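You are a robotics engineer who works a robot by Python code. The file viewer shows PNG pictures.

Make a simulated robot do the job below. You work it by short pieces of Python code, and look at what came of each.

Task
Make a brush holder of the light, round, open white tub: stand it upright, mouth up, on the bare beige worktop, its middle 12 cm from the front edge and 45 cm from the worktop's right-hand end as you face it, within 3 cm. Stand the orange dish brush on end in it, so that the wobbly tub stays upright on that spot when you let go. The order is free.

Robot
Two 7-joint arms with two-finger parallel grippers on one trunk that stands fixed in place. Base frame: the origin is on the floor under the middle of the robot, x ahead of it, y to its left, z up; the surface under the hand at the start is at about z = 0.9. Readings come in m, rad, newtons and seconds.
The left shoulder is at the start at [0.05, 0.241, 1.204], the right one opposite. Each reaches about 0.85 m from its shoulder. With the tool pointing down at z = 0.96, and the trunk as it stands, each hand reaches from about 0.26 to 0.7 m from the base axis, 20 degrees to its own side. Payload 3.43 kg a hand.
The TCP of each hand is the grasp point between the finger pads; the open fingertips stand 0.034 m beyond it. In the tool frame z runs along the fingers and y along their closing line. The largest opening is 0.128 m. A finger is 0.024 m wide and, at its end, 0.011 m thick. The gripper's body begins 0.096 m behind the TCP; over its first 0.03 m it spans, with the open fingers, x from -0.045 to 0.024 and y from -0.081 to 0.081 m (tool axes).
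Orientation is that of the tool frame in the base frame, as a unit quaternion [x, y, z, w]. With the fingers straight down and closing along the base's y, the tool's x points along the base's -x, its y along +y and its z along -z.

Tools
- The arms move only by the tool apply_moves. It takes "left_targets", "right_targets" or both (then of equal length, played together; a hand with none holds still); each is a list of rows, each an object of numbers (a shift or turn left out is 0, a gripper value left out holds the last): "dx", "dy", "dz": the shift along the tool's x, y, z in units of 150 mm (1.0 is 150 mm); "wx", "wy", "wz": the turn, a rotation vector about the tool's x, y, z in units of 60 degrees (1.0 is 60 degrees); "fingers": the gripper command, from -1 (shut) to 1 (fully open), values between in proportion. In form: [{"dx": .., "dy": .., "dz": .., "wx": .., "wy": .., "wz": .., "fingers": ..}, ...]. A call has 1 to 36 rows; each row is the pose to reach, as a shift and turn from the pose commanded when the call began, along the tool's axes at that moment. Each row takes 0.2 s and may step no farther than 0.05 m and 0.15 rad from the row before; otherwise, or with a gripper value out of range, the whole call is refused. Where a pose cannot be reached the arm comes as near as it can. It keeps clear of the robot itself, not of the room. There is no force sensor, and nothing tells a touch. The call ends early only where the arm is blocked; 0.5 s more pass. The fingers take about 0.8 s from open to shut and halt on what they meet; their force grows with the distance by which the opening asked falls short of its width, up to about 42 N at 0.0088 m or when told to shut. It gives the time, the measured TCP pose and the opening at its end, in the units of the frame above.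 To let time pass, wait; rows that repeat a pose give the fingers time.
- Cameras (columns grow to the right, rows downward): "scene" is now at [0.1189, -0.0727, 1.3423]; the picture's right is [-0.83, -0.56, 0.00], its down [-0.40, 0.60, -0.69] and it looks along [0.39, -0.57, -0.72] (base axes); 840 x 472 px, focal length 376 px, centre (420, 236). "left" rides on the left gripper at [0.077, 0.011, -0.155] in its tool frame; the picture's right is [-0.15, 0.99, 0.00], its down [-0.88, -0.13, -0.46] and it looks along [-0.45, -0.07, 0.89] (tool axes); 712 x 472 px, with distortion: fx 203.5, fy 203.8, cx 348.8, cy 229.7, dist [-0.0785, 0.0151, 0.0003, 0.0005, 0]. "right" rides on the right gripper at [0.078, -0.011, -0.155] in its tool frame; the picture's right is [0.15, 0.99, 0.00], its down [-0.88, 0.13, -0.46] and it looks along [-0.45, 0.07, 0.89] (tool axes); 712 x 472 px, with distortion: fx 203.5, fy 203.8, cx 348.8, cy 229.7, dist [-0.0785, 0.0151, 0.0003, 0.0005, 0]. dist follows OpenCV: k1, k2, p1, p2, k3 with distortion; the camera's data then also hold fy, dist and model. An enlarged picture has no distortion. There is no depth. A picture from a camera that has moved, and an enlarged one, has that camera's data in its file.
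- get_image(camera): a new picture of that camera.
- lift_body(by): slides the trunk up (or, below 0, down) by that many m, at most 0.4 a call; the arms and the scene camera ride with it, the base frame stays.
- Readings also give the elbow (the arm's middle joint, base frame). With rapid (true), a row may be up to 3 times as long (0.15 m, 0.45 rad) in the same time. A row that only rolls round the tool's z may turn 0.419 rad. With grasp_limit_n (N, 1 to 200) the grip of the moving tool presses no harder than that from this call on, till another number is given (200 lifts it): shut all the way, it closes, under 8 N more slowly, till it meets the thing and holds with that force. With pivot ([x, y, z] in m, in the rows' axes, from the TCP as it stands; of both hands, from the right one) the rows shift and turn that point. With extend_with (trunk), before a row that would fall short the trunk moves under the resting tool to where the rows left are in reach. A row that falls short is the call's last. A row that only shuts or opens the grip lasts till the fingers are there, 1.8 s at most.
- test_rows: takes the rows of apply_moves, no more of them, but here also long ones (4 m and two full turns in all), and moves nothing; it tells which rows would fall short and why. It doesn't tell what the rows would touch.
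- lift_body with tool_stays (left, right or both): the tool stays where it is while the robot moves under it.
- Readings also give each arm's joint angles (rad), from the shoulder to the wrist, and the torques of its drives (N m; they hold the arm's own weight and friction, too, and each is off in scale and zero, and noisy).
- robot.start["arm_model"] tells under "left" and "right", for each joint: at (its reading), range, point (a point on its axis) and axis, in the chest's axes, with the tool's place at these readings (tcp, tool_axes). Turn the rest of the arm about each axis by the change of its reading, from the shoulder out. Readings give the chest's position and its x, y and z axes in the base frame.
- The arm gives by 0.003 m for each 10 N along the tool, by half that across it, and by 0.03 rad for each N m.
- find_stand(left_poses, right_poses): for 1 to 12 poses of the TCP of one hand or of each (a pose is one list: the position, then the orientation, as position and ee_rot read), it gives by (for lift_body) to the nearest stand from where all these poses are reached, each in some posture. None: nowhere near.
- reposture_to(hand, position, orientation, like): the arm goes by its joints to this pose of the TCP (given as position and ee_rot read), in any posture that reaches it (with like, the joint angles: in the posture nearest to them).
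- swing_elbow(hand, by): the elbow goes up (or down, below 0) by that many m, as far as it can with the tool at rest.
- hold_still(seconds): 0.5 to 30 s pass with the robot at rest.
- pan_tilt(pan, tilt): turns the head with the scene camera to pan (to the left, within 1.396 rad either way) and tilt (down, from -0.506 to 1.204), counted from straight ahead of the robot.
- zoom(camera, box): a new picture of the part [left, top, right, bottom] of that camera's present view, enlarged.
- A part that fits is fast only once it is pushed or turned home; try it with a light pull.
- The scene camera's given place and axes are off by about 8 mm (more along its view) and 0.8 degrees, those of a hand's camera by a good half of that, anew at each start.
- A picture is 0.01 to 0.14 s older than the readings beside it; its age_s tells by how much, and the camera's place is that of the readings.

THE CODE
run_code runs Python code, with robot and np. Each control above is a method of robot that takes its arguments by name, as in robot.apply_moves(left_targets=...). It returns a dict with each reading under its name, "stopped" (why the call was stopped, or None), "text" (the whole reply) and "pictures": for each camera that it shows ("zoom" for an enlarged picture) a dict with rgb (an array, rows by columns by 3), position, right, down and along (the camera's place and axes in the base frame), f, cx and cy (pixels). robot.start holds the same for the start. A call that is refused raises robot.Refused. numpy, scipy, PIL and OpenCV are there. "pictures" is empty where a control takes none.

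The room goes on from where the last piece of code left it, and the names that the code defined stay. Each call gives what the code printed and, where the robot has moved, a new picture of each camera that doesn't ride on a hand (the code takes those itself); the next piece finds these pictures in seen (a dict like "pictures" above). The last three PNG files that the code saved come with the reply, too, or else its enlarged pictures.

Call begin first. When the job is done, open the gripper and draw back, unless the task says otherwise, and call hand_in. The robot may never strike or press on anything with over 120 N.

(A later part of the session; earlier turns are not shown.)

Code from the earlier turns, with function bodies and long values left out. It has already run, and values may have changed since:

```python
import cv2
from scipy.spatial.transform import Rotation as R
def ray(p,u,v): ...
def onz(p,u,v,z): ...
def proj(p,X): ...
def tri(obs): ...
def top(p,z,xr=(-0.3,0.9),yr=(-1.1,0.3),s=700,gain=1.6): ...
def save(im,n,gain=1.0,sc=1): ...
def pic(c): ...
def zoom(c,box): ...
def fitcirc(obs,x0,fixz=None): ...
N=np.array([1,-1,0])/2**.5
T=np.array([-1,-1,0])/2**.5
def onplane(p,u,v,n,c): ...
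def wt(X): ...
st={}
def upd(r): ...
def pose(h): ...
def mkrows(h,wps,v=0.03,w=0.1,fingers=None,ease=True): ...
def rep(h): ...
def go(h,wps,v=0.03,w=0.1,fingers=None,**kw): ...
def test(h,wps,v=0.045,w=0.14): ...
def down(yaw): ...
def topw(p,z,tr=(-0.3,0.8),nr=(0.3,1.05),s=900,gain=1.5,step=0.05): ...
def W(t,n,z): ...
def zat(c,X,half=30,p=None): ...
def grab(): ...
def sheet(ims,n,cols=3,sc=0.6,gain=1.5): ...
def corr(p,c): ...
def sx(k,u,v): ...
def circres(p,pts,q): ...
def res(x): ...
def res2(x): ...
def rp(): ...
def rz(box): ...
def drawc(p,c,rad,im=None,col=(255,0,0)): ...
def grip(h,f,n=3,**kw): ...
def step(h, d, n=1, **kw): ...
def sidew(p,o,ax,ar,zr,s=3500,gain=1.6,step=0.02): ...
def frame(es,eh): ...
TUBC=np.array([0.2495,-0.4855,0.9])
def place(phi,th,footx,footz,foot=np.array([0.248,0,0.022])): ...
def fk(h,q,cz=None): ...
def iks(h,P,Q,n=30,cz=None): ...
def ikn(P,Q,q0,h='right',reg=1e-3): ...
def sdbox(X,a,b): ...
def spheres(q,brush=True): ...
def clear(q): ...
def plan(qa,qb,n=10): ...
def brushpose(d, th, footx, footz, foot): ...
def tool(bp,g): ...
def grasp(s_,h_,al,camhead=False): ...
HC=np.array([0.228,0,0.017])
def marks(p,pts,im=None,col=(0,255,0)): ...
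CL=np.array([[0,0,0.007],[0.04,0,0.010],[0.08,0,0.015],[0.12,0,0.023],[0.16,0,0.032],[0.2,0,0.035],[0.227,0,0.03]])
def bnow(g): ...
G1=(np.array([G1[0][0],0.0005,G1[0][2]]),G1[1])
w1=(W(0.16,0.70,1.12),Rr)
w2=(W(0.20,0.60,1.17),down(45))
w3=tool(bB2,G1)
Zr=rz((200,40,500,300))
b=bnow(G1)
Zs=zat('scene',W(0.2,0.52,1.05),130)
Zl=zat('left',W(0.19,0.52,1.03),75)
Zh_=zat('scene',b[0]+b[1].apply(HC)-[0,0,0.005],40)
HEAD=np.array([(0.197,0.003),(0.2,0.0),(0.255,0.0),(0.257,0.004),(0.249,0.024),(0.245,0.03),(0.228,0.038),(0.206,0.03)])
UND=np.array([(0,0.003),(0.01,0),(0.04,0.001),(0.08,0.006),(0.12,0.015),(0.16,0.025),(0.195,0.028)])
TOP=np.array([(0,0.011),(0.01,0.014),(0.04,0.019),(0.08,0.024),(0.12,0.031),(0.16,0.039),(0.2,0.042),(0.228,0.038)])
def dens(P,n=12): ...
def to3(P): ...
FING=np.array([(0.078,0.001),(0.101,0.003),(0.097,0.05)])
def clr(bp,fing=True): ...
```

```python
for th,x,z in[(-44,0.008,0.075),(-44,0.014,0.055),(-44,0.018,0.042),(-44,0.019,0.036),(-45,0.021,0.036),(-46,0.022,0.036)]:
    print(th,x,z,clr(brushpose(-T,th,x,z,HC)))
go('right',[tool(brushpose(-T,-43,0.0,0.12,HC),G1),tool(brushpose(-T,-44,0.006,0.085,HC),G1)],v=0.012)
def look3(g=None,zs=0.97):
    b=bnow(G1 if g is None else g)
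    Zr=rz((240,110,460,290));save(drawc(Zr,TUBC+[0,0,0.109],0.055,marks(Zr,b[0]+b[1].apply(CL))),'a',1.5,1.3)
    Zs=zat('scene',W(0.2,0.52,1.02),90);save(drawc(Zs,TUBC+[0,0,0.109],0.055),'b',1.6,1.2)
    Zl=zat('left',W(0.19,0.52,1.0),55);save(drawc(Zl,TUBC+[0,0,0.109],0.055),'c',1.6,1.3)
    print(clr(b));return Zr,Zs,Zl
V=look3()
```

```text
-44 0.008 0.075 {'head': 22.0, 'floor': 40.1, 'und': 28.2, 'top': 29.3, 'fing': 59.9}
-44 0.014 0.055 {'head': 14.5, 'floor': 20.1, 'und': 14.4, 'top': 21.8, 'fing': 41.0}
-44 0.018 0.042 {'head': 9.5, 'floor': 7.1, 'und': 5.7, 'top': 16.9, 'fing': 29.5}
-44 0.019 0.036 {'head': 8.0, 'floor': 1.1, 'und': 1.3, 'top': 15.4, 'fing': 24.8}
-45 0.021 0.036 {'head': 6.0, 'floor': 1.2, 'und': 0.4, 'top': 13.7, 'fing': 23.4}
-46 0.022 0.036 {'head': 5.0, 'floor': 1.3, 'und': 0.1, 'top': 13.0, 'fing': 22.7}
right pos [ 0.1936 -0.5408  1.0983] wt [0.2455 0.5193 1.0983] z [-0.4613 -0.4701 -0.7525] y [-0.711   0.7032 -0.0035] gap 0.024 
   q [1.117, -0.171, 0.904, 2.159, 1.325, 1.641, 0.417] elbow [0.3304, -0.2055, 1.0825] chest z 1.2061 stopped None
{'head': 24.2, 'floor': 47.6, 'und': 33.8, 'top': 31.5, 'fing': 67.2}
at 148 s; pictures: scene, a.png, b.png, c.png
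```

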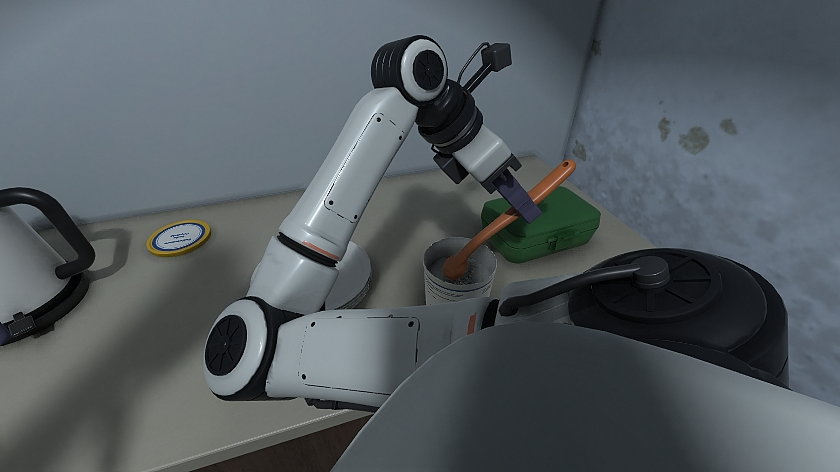

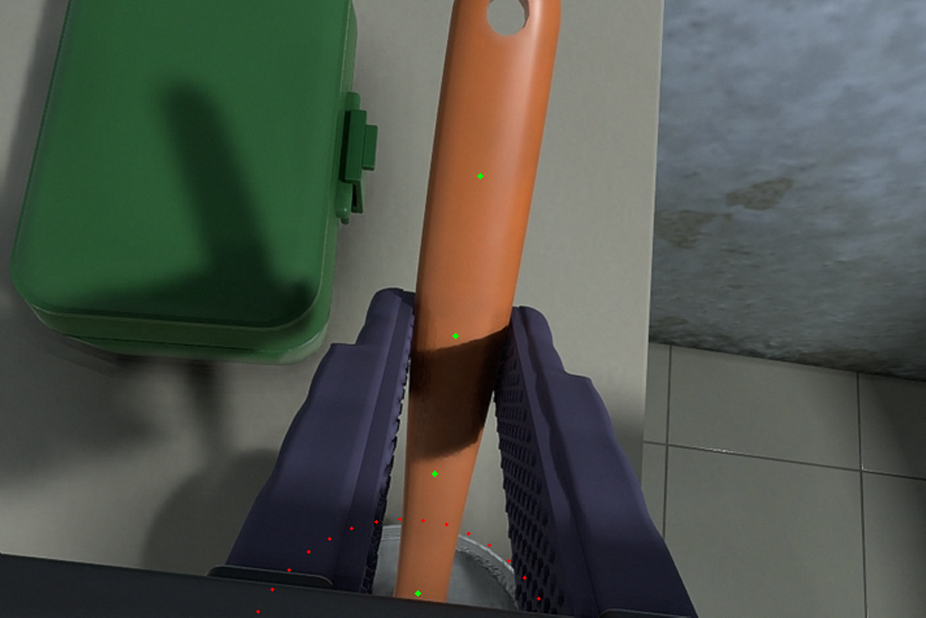

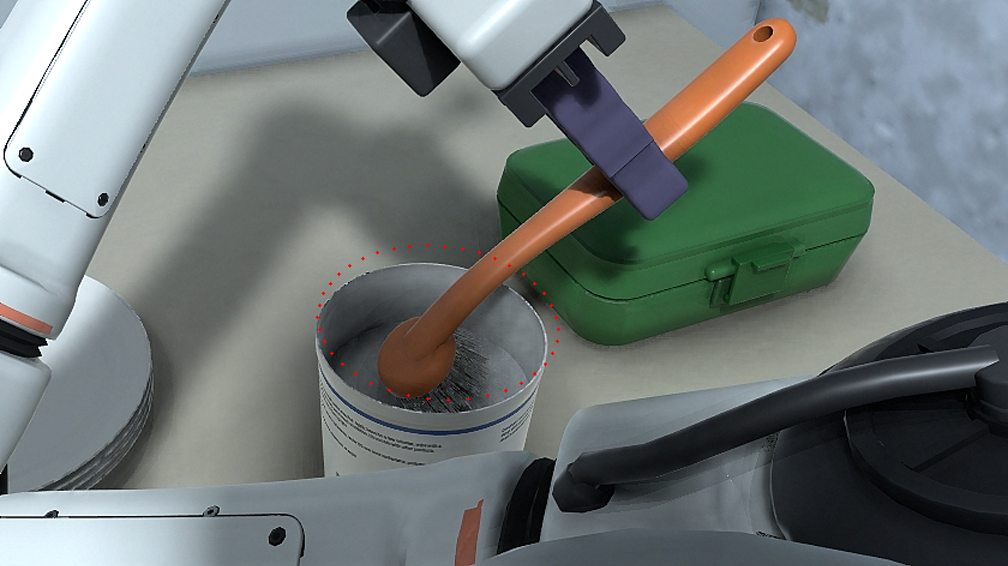

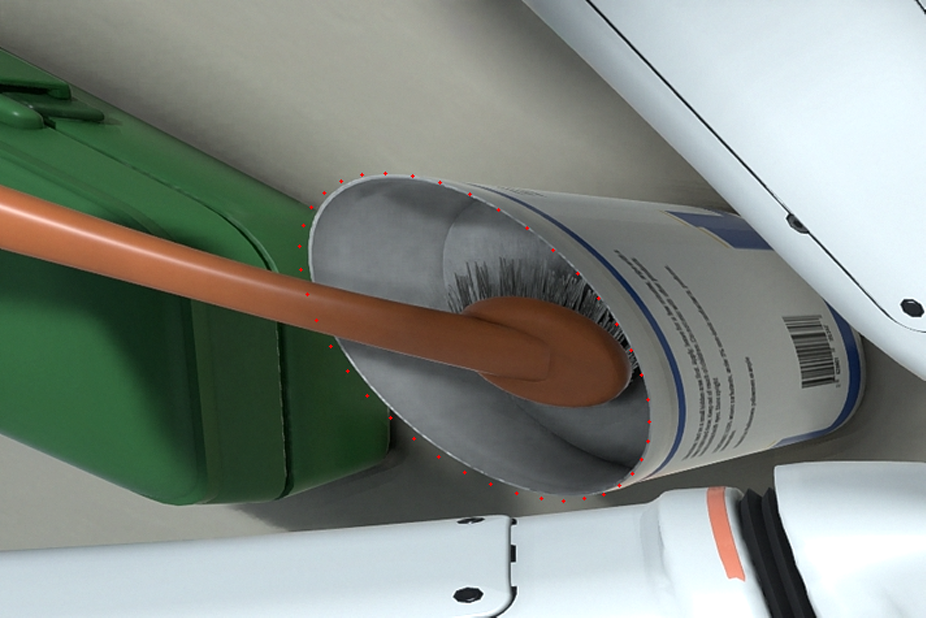

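```python
TUBC=TUBC-0.0012*T
go('right',[tool(brushpose(-T,-44,0.012,0.06,HC),G1),tool(brushpose(-T,-44,0.017,0.044,HC),G1)],v=0.006)
print(st['right_joint torques'])
V2=look3()
```

```text
right pos [ 0.2018 -0.5342  1.0618] wt [0.235  0.5204 1.0618] z [-0.459  -0.4625 -0.7585] y [-0.7116  0.7025  0.0023] gap 0.024 
   q [1.028, -0.225, 0.941, 2.169, 1.395, 1.644, 0.501] elbow [0.3189, -0.1864, 1.0566] chest z 1.2046 stopped None
[10.38, 2.79, -5.11, 2.05, 0.01, -1.02, -0.06]
{'head': 11.2, 'floor': 12.0, 'und': 8.6, 'top': 18.7, 'fing': 33.7}
at 150 s; pictures: scene, a.png, b.png, c.png
```

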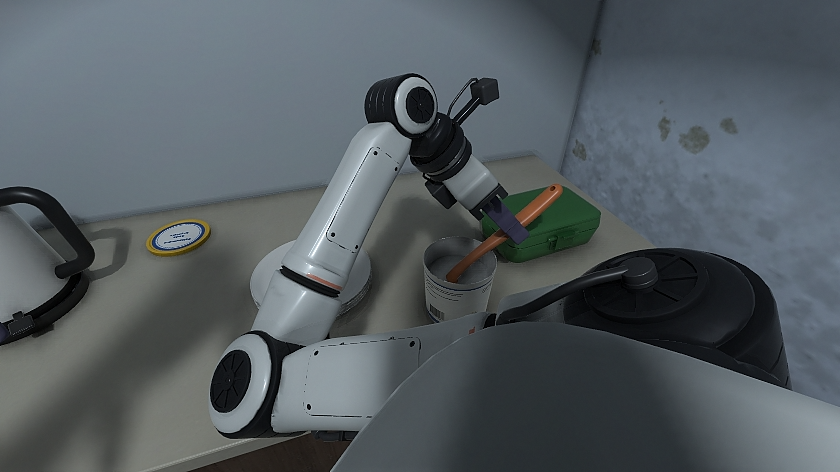

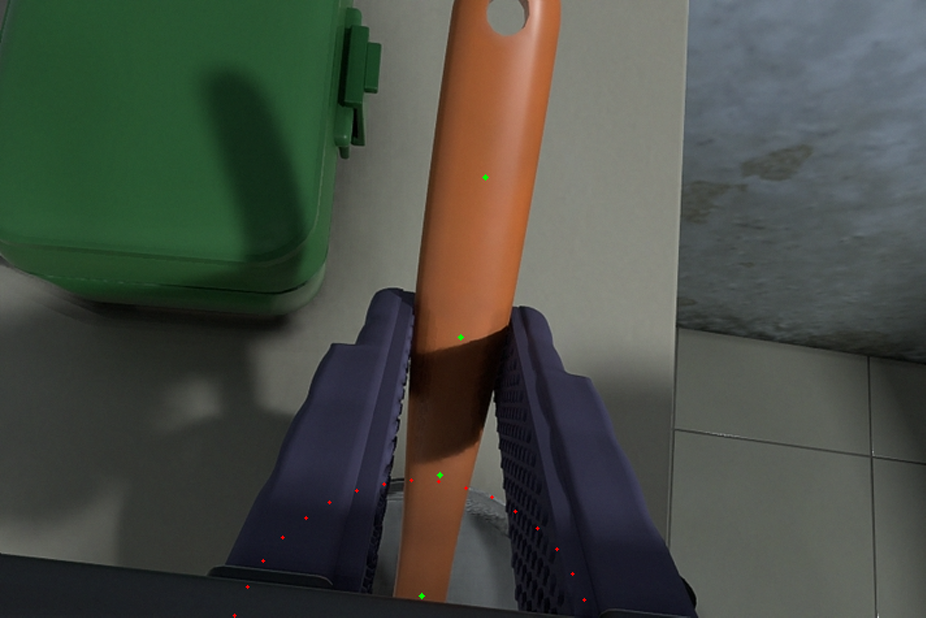

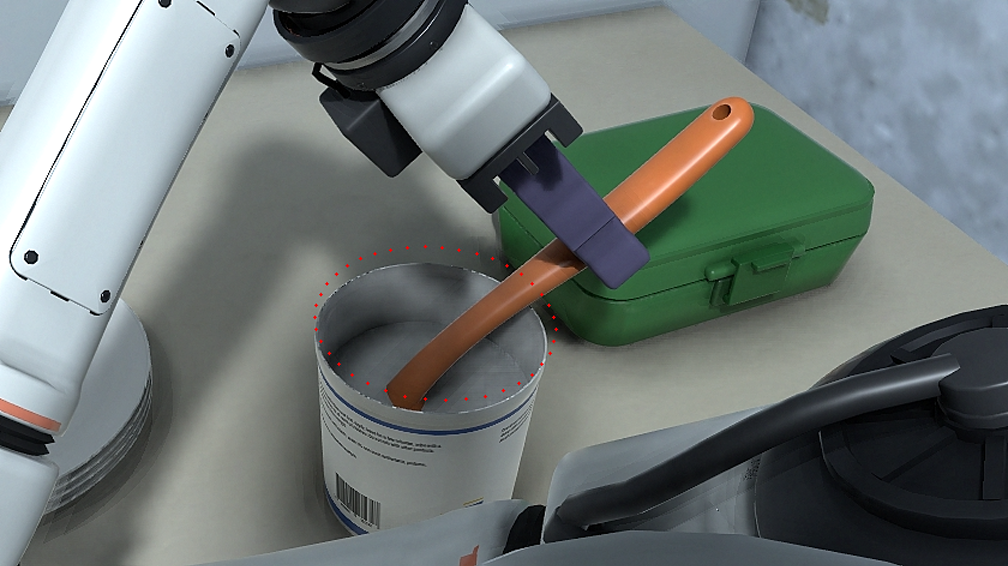

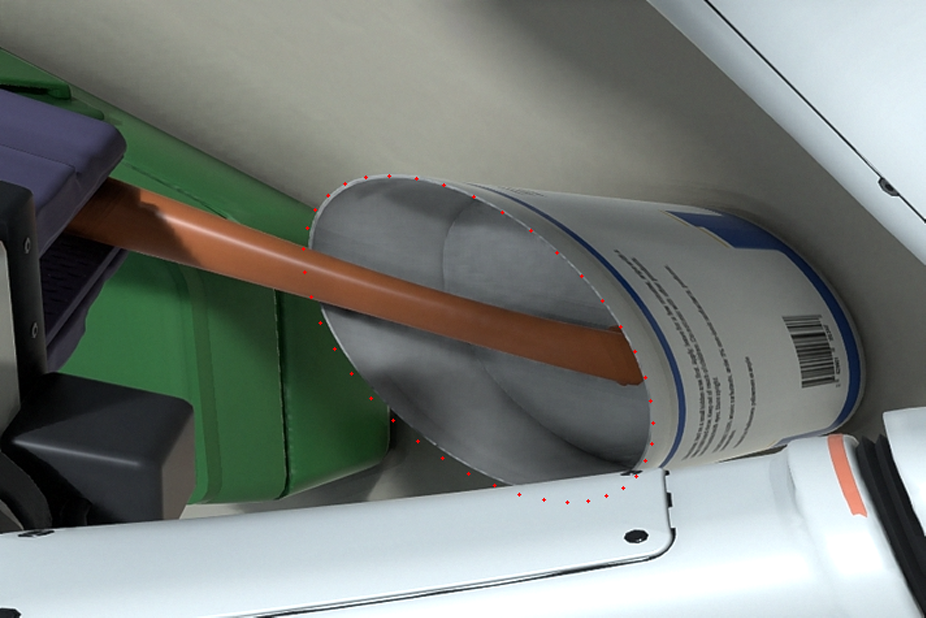

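```python
uL=proj(pic('left'),W(0.19,0.52,1.0));boxL=[float(x) for x in(uL[0]-82.5,uL[1]-55,uL[0]+82.5,uL[1]+55)]
def shift(a,b,box):
    x0,y0,x1,y1=box;A=cv2.cvtColor(a['rgb'],cv2.COLOR_RGB2GRAY).astype(np.float32);B=cv2.cvtColor(b['rgb'],cv2.COLOR_RGB2GRAY).astype(np.float32)
    m=cv2.matchTemplate(B,A[y0:y1,x0:x1],cv2.TM_CCOEFF_NORMED);_,v,_,l=cv2.minMaxLoc(m);return l[0]-x0,l[1]-y0,round(v,2)
Lref=zoom('left',boxL);Rref=zoom('right',[310,90,400,150])
def chk():
    L=zoom('left',boxL);Rr=zoom('right',[310,90,400,150])
    print('tub',shift(Lref,L,(590,230,670,310)),'rim',shift(Lref,L,(235,125,330,185)),'brush',shift(Rref,Rr,(330,100,520,260)),clr(bnow(G1)),st['right_joint torques'],st['right_finger_gap']);return L,Rr
for i in range(4):
    step('right',np.array([0,0,-0.0028])-0.0006*T);L,Rr=chk()
sheet([Lref,L,Rref,Rr],'a',2,0.8,1.6)
```

```text
tub (0, 0, 1.0) rim (0, 0, 0.99) brush (0, 0, 1.0) {'head': 11.7, 'floor': 8.2, 'und': 4.9, 'top': 19.2, 'fing': 31.8} [10.31, 1.62, -5.43, 2.2, 0.0, -0.96, -0.02] 0.024
tub (0, 0, 1.0) rim (0, 0, 0.97) brush (0, 0, 1.0) {'head': 8.6, 'floor': 6.3, 'und': 4.8, 'top': 16.1, 'fing': 28.4} [10.51, 1.59, -5.38, 2.31, -0.01, -0.92, 0.03] 0.024
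tub (0, 0, 1.0) rim (0, 0, 0.95) brush (0, 0, 1.0) {'head': 8.9, 'floor': 2.4, 'und': 1.7, 'top': 16.4, 'fing': 26.3} [10.15, 1.42, -5.13, 2.41, 0.0, -0.97, 0.02] 0.024
tub (0, 0, 1.0) rim (0, 0, 0.93) brush (0, 0, 1.0) {'head': 6.5, 'floor': 0.3, 'und': 0.7, 'top': 14.0, 'fing': 23.2} [10.33, 1.75, -5.28, 2.19, -0.06, -0.89, -0.03] 0.024
at 152 s; pictures: scene, a.png
```

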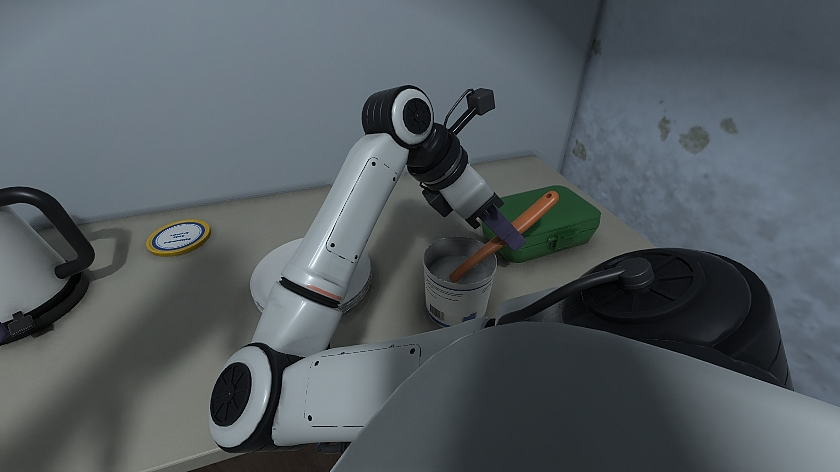

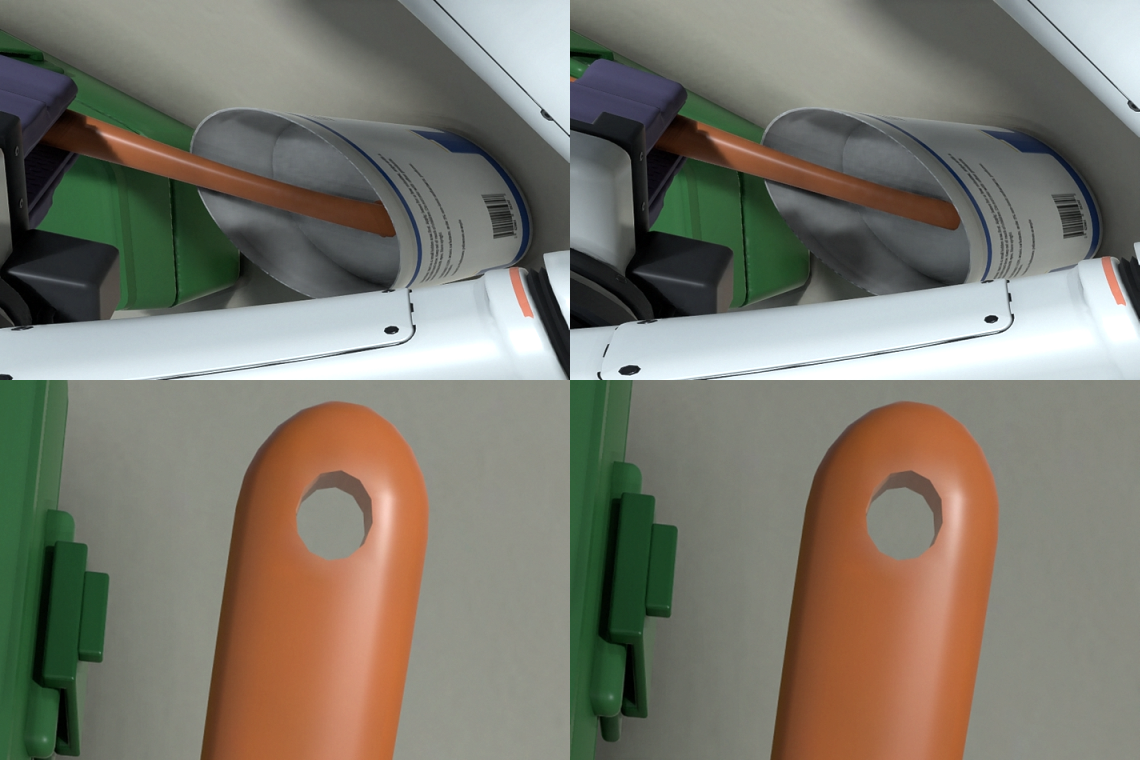

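```python
step('right',np.array([0,0,-0.0015]));L,Rr=chk()
bRel=bnow(G1)
f=lambda gap: gap/0.064-1
upd(robot.apply_moves(right_targets=[{'fingers':f(g)} for g in(0.022,0.024,0.026,0.028,0.030,0.031)]))
L2,Rr2=chk()
upd(robot.hold_still(seconds=2));L3,Rr3=chk()
sheet([L,L3,Rr,Rr3],'a',2,0.8,1.6)
Zr=rz((240,80,460,290));save(drawc(Zr,TUBC+[0,0,0.109],0.055,marks(Zr,bRel[0]+bRel[1].apply(CL))),'b',1.5,1.3)
```

```text
tub (-3, -1, 0.96) rim (-5, -3, 0.92) brush (0, 0, 1.0) {'head': 7.0, 'floor': -1.7, 'und': 0.1, 'top': 13.9, 'fing': 22.3} [10.45, 1.95, -5.61, 1.96, -0.13, -0.73, 0.06] 0.024
tub (0, -1, 0.97) rim (-1, -1, 0.92) brush (-12, 95, 0.9) {'head': 7.0, 'floor': -1.7, 'und': 0.0, 'top': 14.1, 'fing': 22.4} [10.41, 1.97, -5.32, 2.29, -0.05, -0.77, 0.02] 0.0296
tub (0, -1, 0.97) rim (0, -1, 0.92) brush (-12, 95, 0.9) {'head': 7.0, 'floor': -1.7, 'und': 0.0, 'top': 14.1, 'fing': 22.4} [10.46, 2.08, -5.21, 2.3, -0.05, -0.83, -0.02] 0.0304
at 157 s; pictures: scene, a.png, b.png
```

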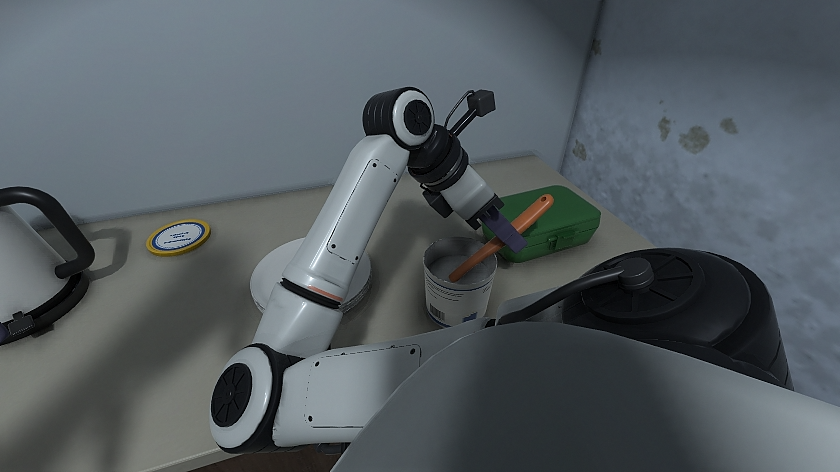

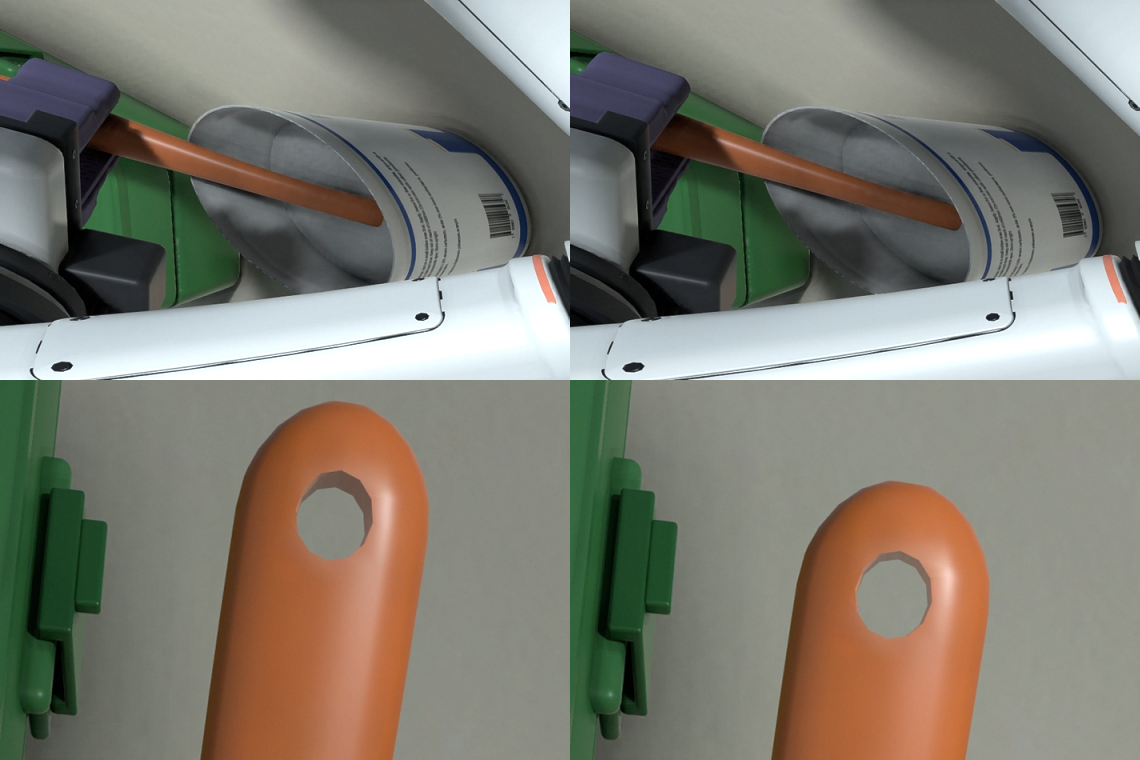

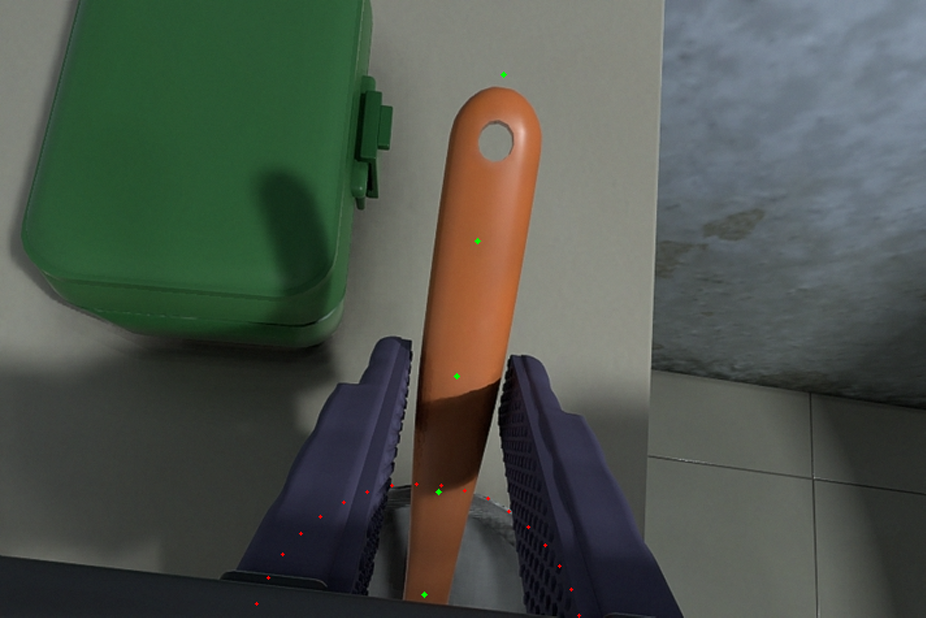

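```python
grip('right',f(0.07),3,grasp_limit_n=200)
p,Rr=pose('right');p1=p-0.07*Rr.apply([0,0,1])+[0,0,0.01]
go('right',[(p1,Rr)],v=0.012)
E1=rz((240,60,460,290))
go('right',[(W(0.25,0.52,1.19),down(45))],v=0.02,w=0.08)
E2=rz((220,20,480,290))
Zs=zat('scene',W(0.2,0.52,1.02),90);save(Zs,'c',1.6,1.2)
save(E1,'a',1.5,1.5);save(E2,'b',1.5,1.5)
```

```text
right pos [ 0.2036 -0.5316  1.0481] wt [0.2319 0.5199 1.0481] z [-0.4605 -0.4606 -0.7588] y [-0.71    0.7042  0.0034] gap 0.0697 
   q [0.998, -0.248, 0.955, 2.173, 1.417, 1.637, 0.536] elbow [0.3127, -0.1801, 1.0493] chest z 1.2046 stopped None
right pos [ 0.235  -0.4997  1.1116] wt [0.1872 0.5195 1.1116] z [-0.4576 -0.4621 -0.7597] y [-0.7118  0.7023  0.0016] gap 0.0697 
   q [1.133, -0.283, 0.796, 2.093, 1.211, 1.738, 0.532] elbow [0.3309, -0.1696, 1.0891] chest z 1.2046 stopped None
right pos [ 0.192  -0.5423  1.1894] wt [0.2477 0.5192 1.1894] z [ 0.0018  0.0008 -1.    ] y [-0.7061  0.7081 -0.0008] gap 0.0697 
   q [2.061, 0.065, 1.141, 1.843, 0.984, 1.773, 0.281] elbow [0.3162, -0.2797, 1.3565] chest z 1.2024 stopped None
at 162 s; pictures: scene, c.png, a.png, b.png
```

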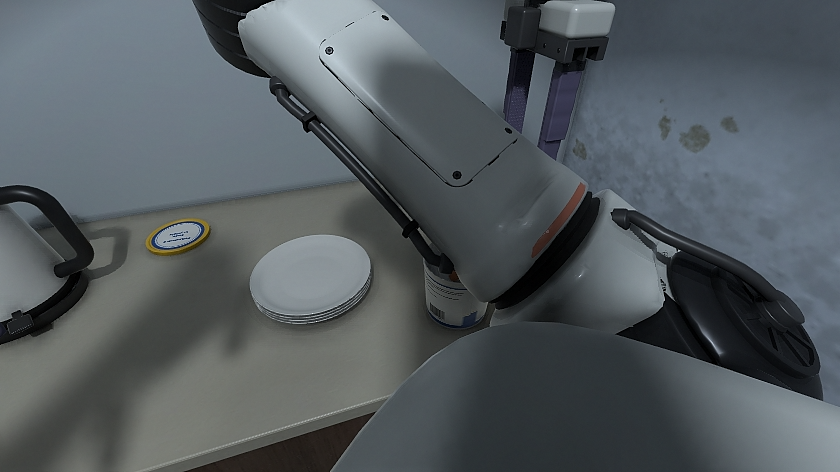

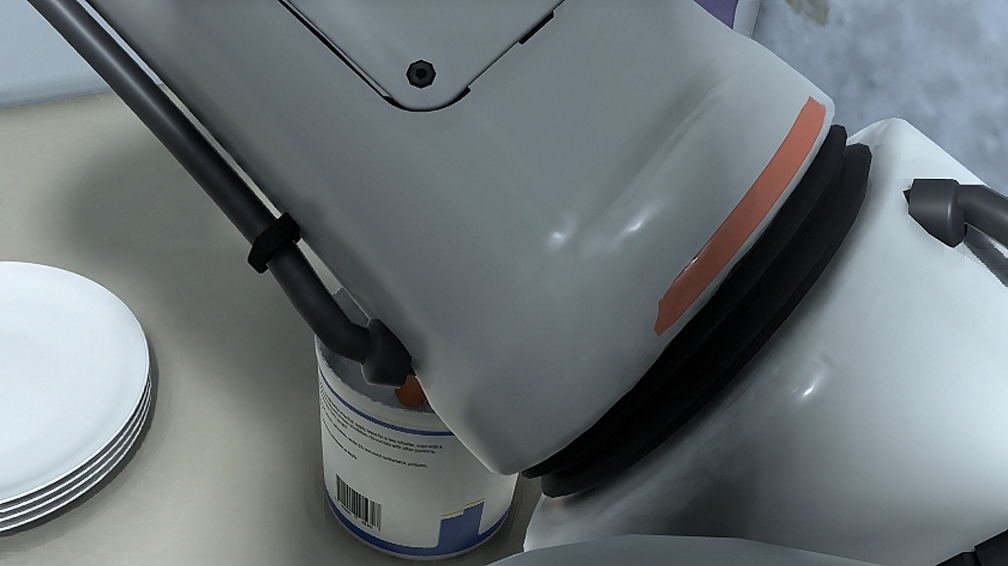

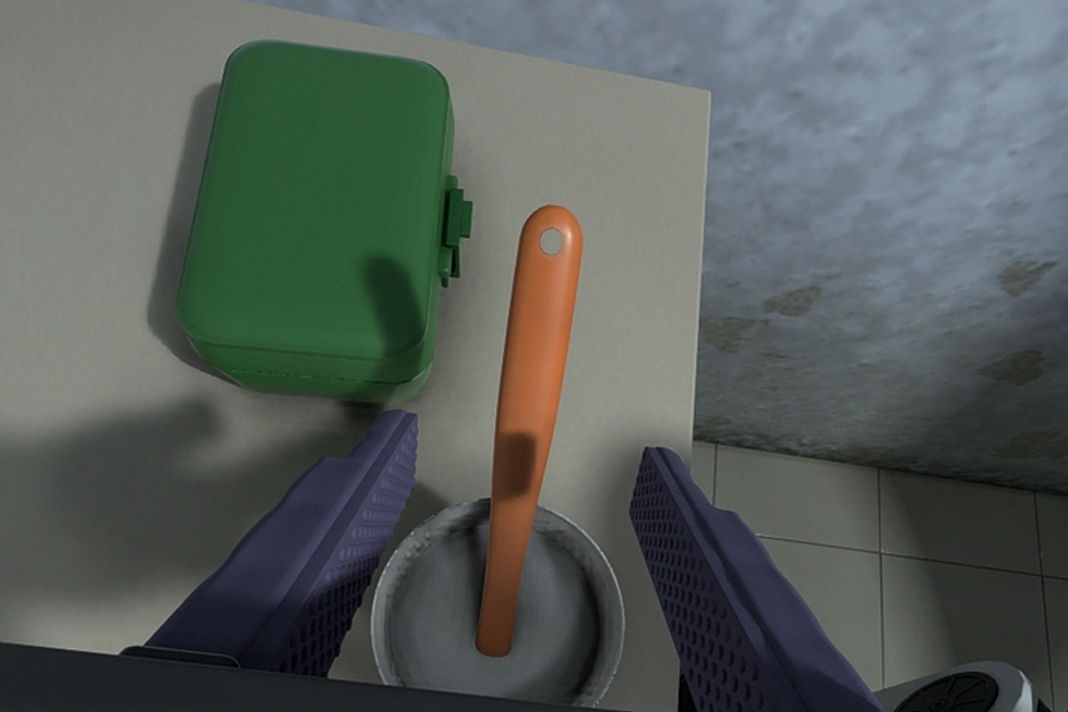

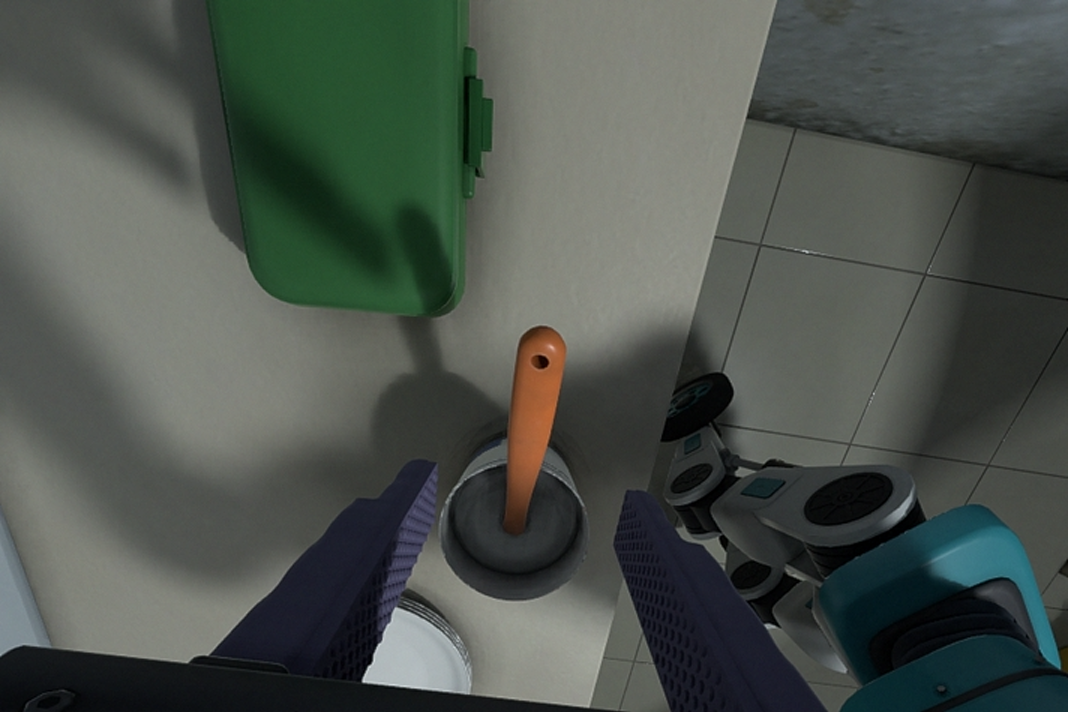

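```python
H,e=tri([(E1,551.5/1.5,241/1.5),(E2,540/1.5,361/1.5)]);print('hole',wt(H),e)
rm=[(E1,[np.array(a)/1.5 for a in[(371,622),(400,545),(460,505),(560,516),(610,567),(624,625),(604,700)]]),(E2,[np.array(a)/1.5 for a in[(441,525),(460,579),(515,600),(570,580),(588,528),(465,474),(565,478)]])]
c,e=fitcirc(rm,[0.249,-0.485,1.009,0.055]);print(c,wt(c[:3]),e)
c2,e=fitcirc(rm,[0.249,-0.485,1.009,0.055],fixz=1.009);print(c2,wt(c2[:3]),e)
print('hole before release',wt(bRel[0]+bRel[1].apply([0.009,0,0.0133])))
for th in(-44,-45,-46,-47,-48):
    bp=brushpose(-T,th,0,0,np.array([0.009,0,0.0133]));bp=(bp[0]+H-TUBC,bp[1]);print(th,clr(bp,False),wt(bp[0]+bp[1].apply(HC)-TUBC))
```

```text
hole [0.294  0.5209 1.0903] [array([-0.9, -0.1]), array([0.6, 0.1])]
[ 0.2492 -0.4838  1.0064  0.056 ] [0.1659 0.5184 1.0064] 0.9751208427085722
[ 0.2491 -0.4841 -0.1392  0.0554] [ 0.1662  0.5184 -0.1392] 1.0861871323743164
hole before release [0.3017 0.5205 1.0871]
-44 {'head': 0.5, 'floor': 0.4, 'und': 4.7, 'top': 7.9} [-0.0265  0.0012  0.0353]
-45 {'head': 0.1, 'floor': 3.2, 'und': 6.4, 'top': 5.7} [-0.0291  0.0012  0.038 ]
-46 {'head': 0.1, 'floor': 6.1, 'und': 8.1, 'top': 3.6} [-0.0318  0.0012  0.0408]
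-47 {'head': 0.0, 'floor': 9.1, 'und': 9.9, 'top': 1.5} [-0.0344  0.0012  0.0436]
-48 {'head': 0.2, 'floor': 12.1, 'und': 11.8, 'top': 0.5} [-0.0369  0.0012  0.0465]
at 162 s; pictures: none, as the robot has not moved
```

```python
TUBC=W(0.1662,0.5188,0.9)
HOLEB=np.array([0.0065,0,0.0133])
bp=brushpose(-T,-44.5,0,0,HOLEB);bCur=(bp[0]+H-TUBC,bp[1])
print(clr(bCur,False))
G2=grasp(0.078,0.0125,86)
for th,x,z in[(0,0,0.045),(15,-0.005,0.04),(20,0.002,0.03),(20,0.006,0.029),(22,0.002,0.029),(24,-0.002,0.029),(26,-0.005,0.028),(28,-0.009,0.028),(30,-0.012,0.027),(32,-0.016,0.027)]:
    bp=brushpose(-T,th,x,z,HC);com=[(bp[0]+bp[1].apply([s_,0,0.018])-TUBC)@(-T) for s_ in(0.12,0.16)]
    print(th,x,z,clr(bp,False),np.round(com,3))
P,Q=tool(bCur,G2);print(wt(P),wt(Q.apply([0,0,1])))
seq=[(P-0.1*Q.apply([0,0,1])+[0,0,0.0],Q),(P,Q),tool(brushpose(-T,-30,0.005,0.05,HC),G2),tool(brushpose(-T,0,0,0.05,HC),G2),tool(brushpose(-T,27,-0.008,0.03,HC),G2)]
P3,Q3=seq[-1];seq.append((P3-0.11*Q3.apply([0,0,1]),Q3))
test('right',seq)
```

```text
{'head': 0.3, 'floor': 0.0, 'und': 5.2, 'top': 4.4}
0 0 0.045 {'head': 28.1, 'floor': 12.3, 'und': 40.5, 'top': 26.2} [0.001 0.001]
15 -0.005 0.04 {'head': 18.6, 'floor': 11.7, 'und': 33.2, 'top': 19.4} [0.024 0.014]
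20 0.002 0.03 {'head': 23.2, 'floor': 3.5, 'und': 19.3, 'top': 4.6} [0.04  0.026]
20 0.006 0.029 {'head': 21.6, 'floor': 2.5, 'und': 15.2, 'top': 0.6} [0.044 0.03 ]
22 0.002 0.029 {'head': 22.6, 'floor': 3.2, 'und': 16.2, 'top': 1.4} [0.043 0.028]
24 -0.002 0.029 {'head': 18.0, 'floor': 3.3, 'und': 17.2, 'top': 2.4} [0.043 0.027]
26 -0.005 0.028 {'head': 14.4, 'floor': 2.4, 'und': 16.7, 'top': 1.8} [0.043 0.026]
28 -0.009 0.028 {'head': 9.9, 'floor': 2.5, 'und': 17.3, 'top': 2.2} [0.043 0.024]
30 -0.012 0.027 {'head': 6.4, 'floor': 1.6, 'und': 16.7, 'top': 1.5} [0.043 0.023]
32 -0.016 0.027 {'head': 2.0, 'floor': 1.8, 'und': 17.1, 'top': 2.1} [0.042 0.021]
[0.2665 0.5209 1.0646] [-0.6494 -0.     -0.7604]
right hand would fall short: row 16, 18, 19, 20, 21, 22 (row 16: the arm would meet the robot's body; short by 0.009 m and 0.052 rad; another posture of the arm reaches the last pose; with extend_with the robot looks for a place from which the rows are in reach)
at 162 s; pictures: scene
```

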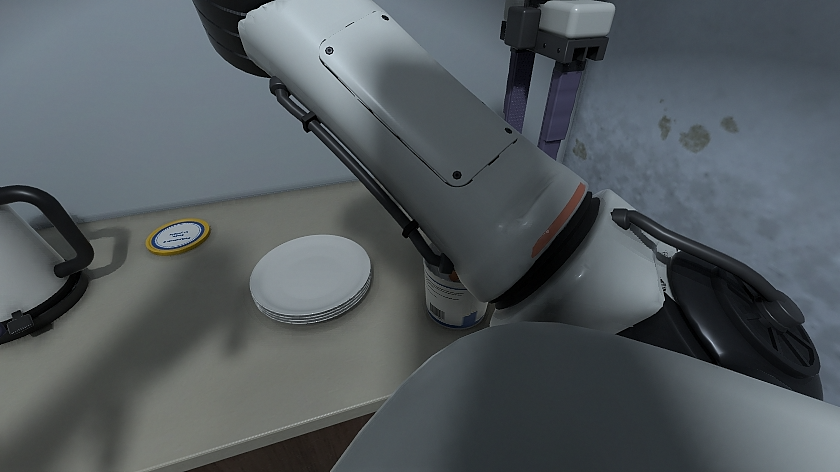

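```python
def dirv(y): return R.from_euler('z',y,degrees=True).apply(-T)
for y in(-90,-135,135,160,180):
    s2=seq[:4]+[tool(brushpose(dirv(y/2),0,0,0.05,HC),G2),tool(brushpose(dirv(y),0,0,0.05,HC),G2),tool(brushpose(dirv(y),27,-0.008,0.03,HC),G2)]
    P3,Q3=s2[-1];s2.append((P3-0.11*Q3.apply([0,0,1]),Q3))
    print(y,wt(dirv(y)),end=' ');test('right',s2)
```

```text
-90 [-0.  1.  0.] right hand would fall short: row 34 (row 34: joint 6, 7 at its end (1 is at the shoulder); short by 0.024 m and 0.0 rad; no clear posture reaches the last pose from here; it does with the tool turned by [-0.017, -0.244, -0.087] rad about the base axes; with extend_with the robot looks for a place from which the rows are in reach)
-135 [0.7071 0.7071 0.    ] right hand would fall short: row 15 (row 15: joint 6, 7 at its end (1 is at the shoulder); short by 0.062 m and 0.0 rad; another posture of the arm reaches the last pose; with extend_with the robot looks for a place from which the rows are in reach)
135 [ 0.7071 -0.7071  0.    ] every row is in reach
160 [ 0.9397 -0.342   0.    ] every row is in reach
180 [ 1. -0.  0.] right hand would fall short: row 14, 15, 16, 17 (row 14: joint 6, 7 at its end (1 is at the shoulder); short by 0.001 m and 0.419 rad; another posture of the arm reaches the last pose; with extend_with the robot looks for a place from which the rows are in reach)
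at 162 s; pictures: scene
```

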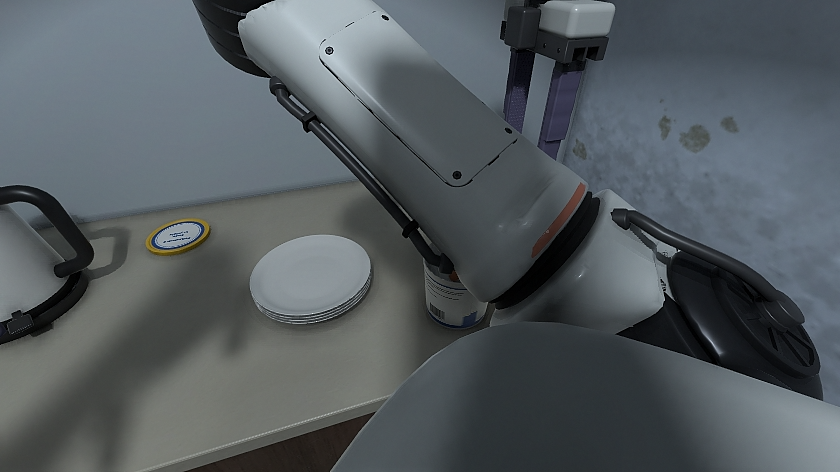

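```python
P,Q=tool(bCur,G2)
go('right',[(P-0.11*Q.apply([0,0,1]),Q)],v=0.02,w=0.07)
F1=rz((240,110,460,290));save(drawc(F1,TUBC+[0,0,0.109],0.055,marks(F1,bCur[0]+bCur[1].apply(np.vstack([CL[:5],HOLEB])))),'a',1.5,1.3)
go('right',[(P-0.05*Q.apply([0,0,1]),Q)],v=0.012)
F2=rz((240,110,460,290));save(drawc(F2,TUBC+[0,0,0.109],0.055,marks(F2,bCur[0]+bCur[1].apply(np.vstack([CL[:5],HOLEB])))),'b',1.5,1.3)
Zs=zat('scene',W(0.24,0.52,1.05),90);save(Zs,'c',1.6,1.2)
```

```text
right pos [ 0.129  -0.6101  1.149 ] wt [0.3402 0.5226 1.149 ] z [ 0.4534  0.4565 -0.7655] y [-0.7082  0.706   0.0016] gap 0.0697 
   q [2.674, 0.702, 1.302, 1.389, 0.864, 1.932, 0.3] elbow [0.1453, -0.4567, 1.4049] chest z 1.2031 stopped None
right pos [ 0.1557 -0.5785  1.1015] wt [0.299  0.5192 1.1015] z [ 0.4579  0.4584 -0.7617] y [-0.7081  0.7061 -0.0008] gap 0.0697 
   q [2.583, 0.642, 1.436, 1.609, 0.904, 1.784, 0.237] elbow [0.176, -0.4417, 1.4028] chest z 1.2031 stopped None
at 166 s; pictures: scene, a.png, b.png, c.png
```

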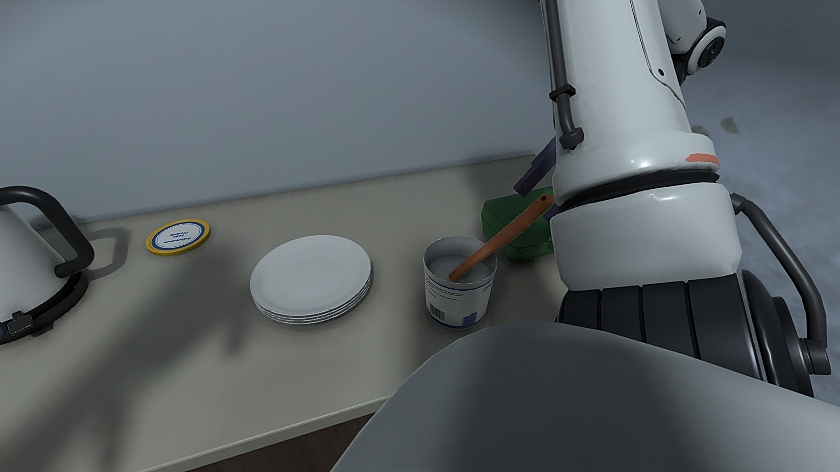

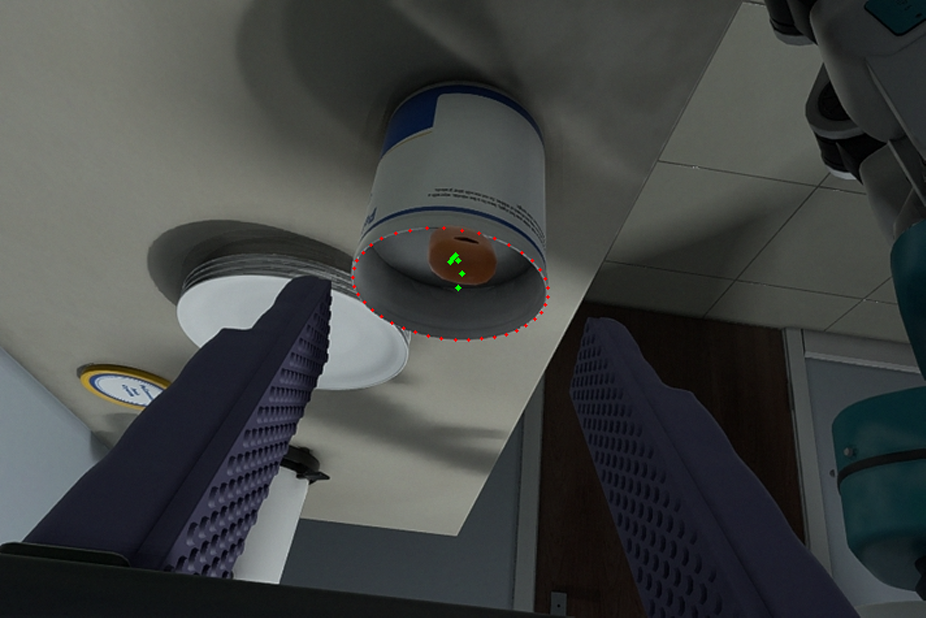

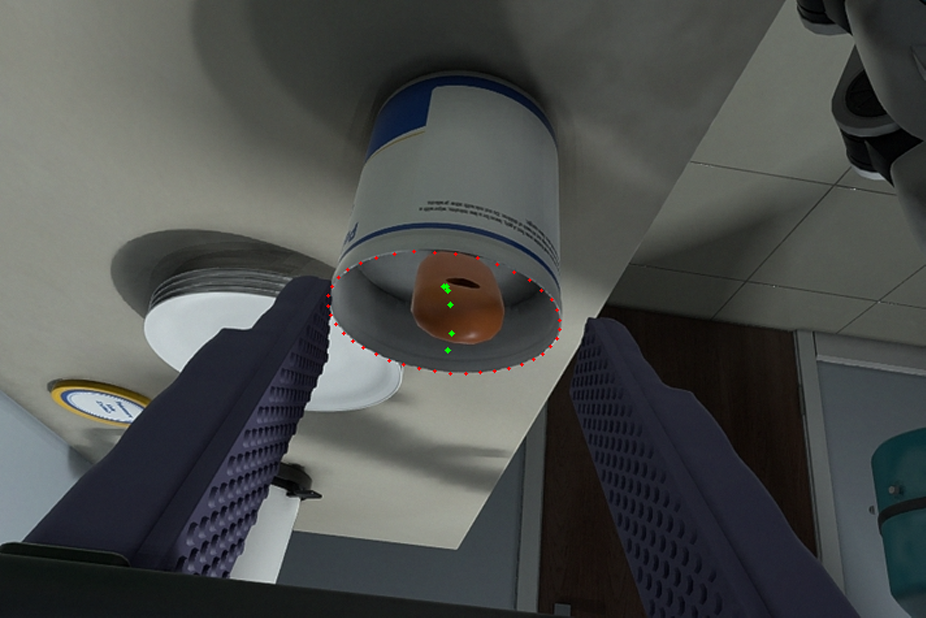

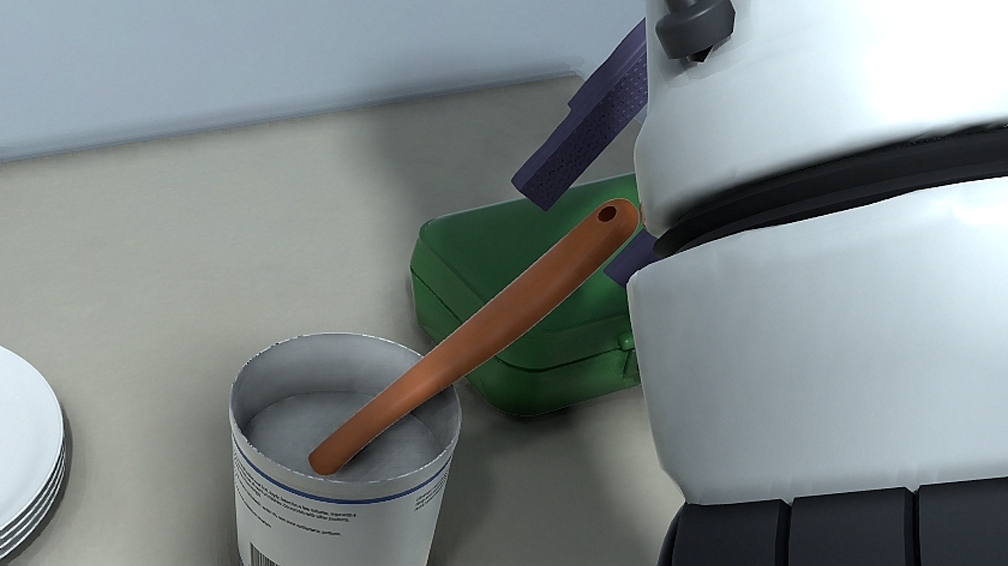

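```python
H2=H-0.004*bCur[1].apply([0,0,1])-0.0012*N
bp=brushpose(-T,-45.3,0,0,HOLEB);bCur=(bp[0]+H2-TUBC,bp[1]);print(clr(bCur,False))
P,Q=tool(bCur,G2)
go('right',[(P,Q)],v=0.008,fingers=f(0.045))
F3=rz((260,140,440,300));save(drawc(F3,TUBC+[0,0,0.109],0.055,marks(F3,bCur[0]+bCur[1].apply(np.vstack([CL[:5],HOLEB])))),'a',1.5,1.3)
Zs=zat('scene',W(0.24,0.52,1.05),70);save(Zs,'c',1.6,1.2)
Lref=zoom('left',boxL);save(Lref,'b',1.6,1.2)
```

```text
{'head': 0.2, 'floor': -0.5, 'und': 2.7, 'top': 5.3}
right pos [ 0.1794 -0.5578  1.0626] wt [0.2676 0.5213 1.0626] z [ 0.4699  0.4696 -0.7474] y [-0.7036  0.7106  0.0041] gap 0.0447 
   q [2.529, 0.641, 1.553, 1.71, 0.955, 1.681, 0.215] elbow [0.1891, -0.4416, 1.3963] chest z 1.2031 stopped None
at 168 s; pictures: scene, a.png, c.png, b.png
```

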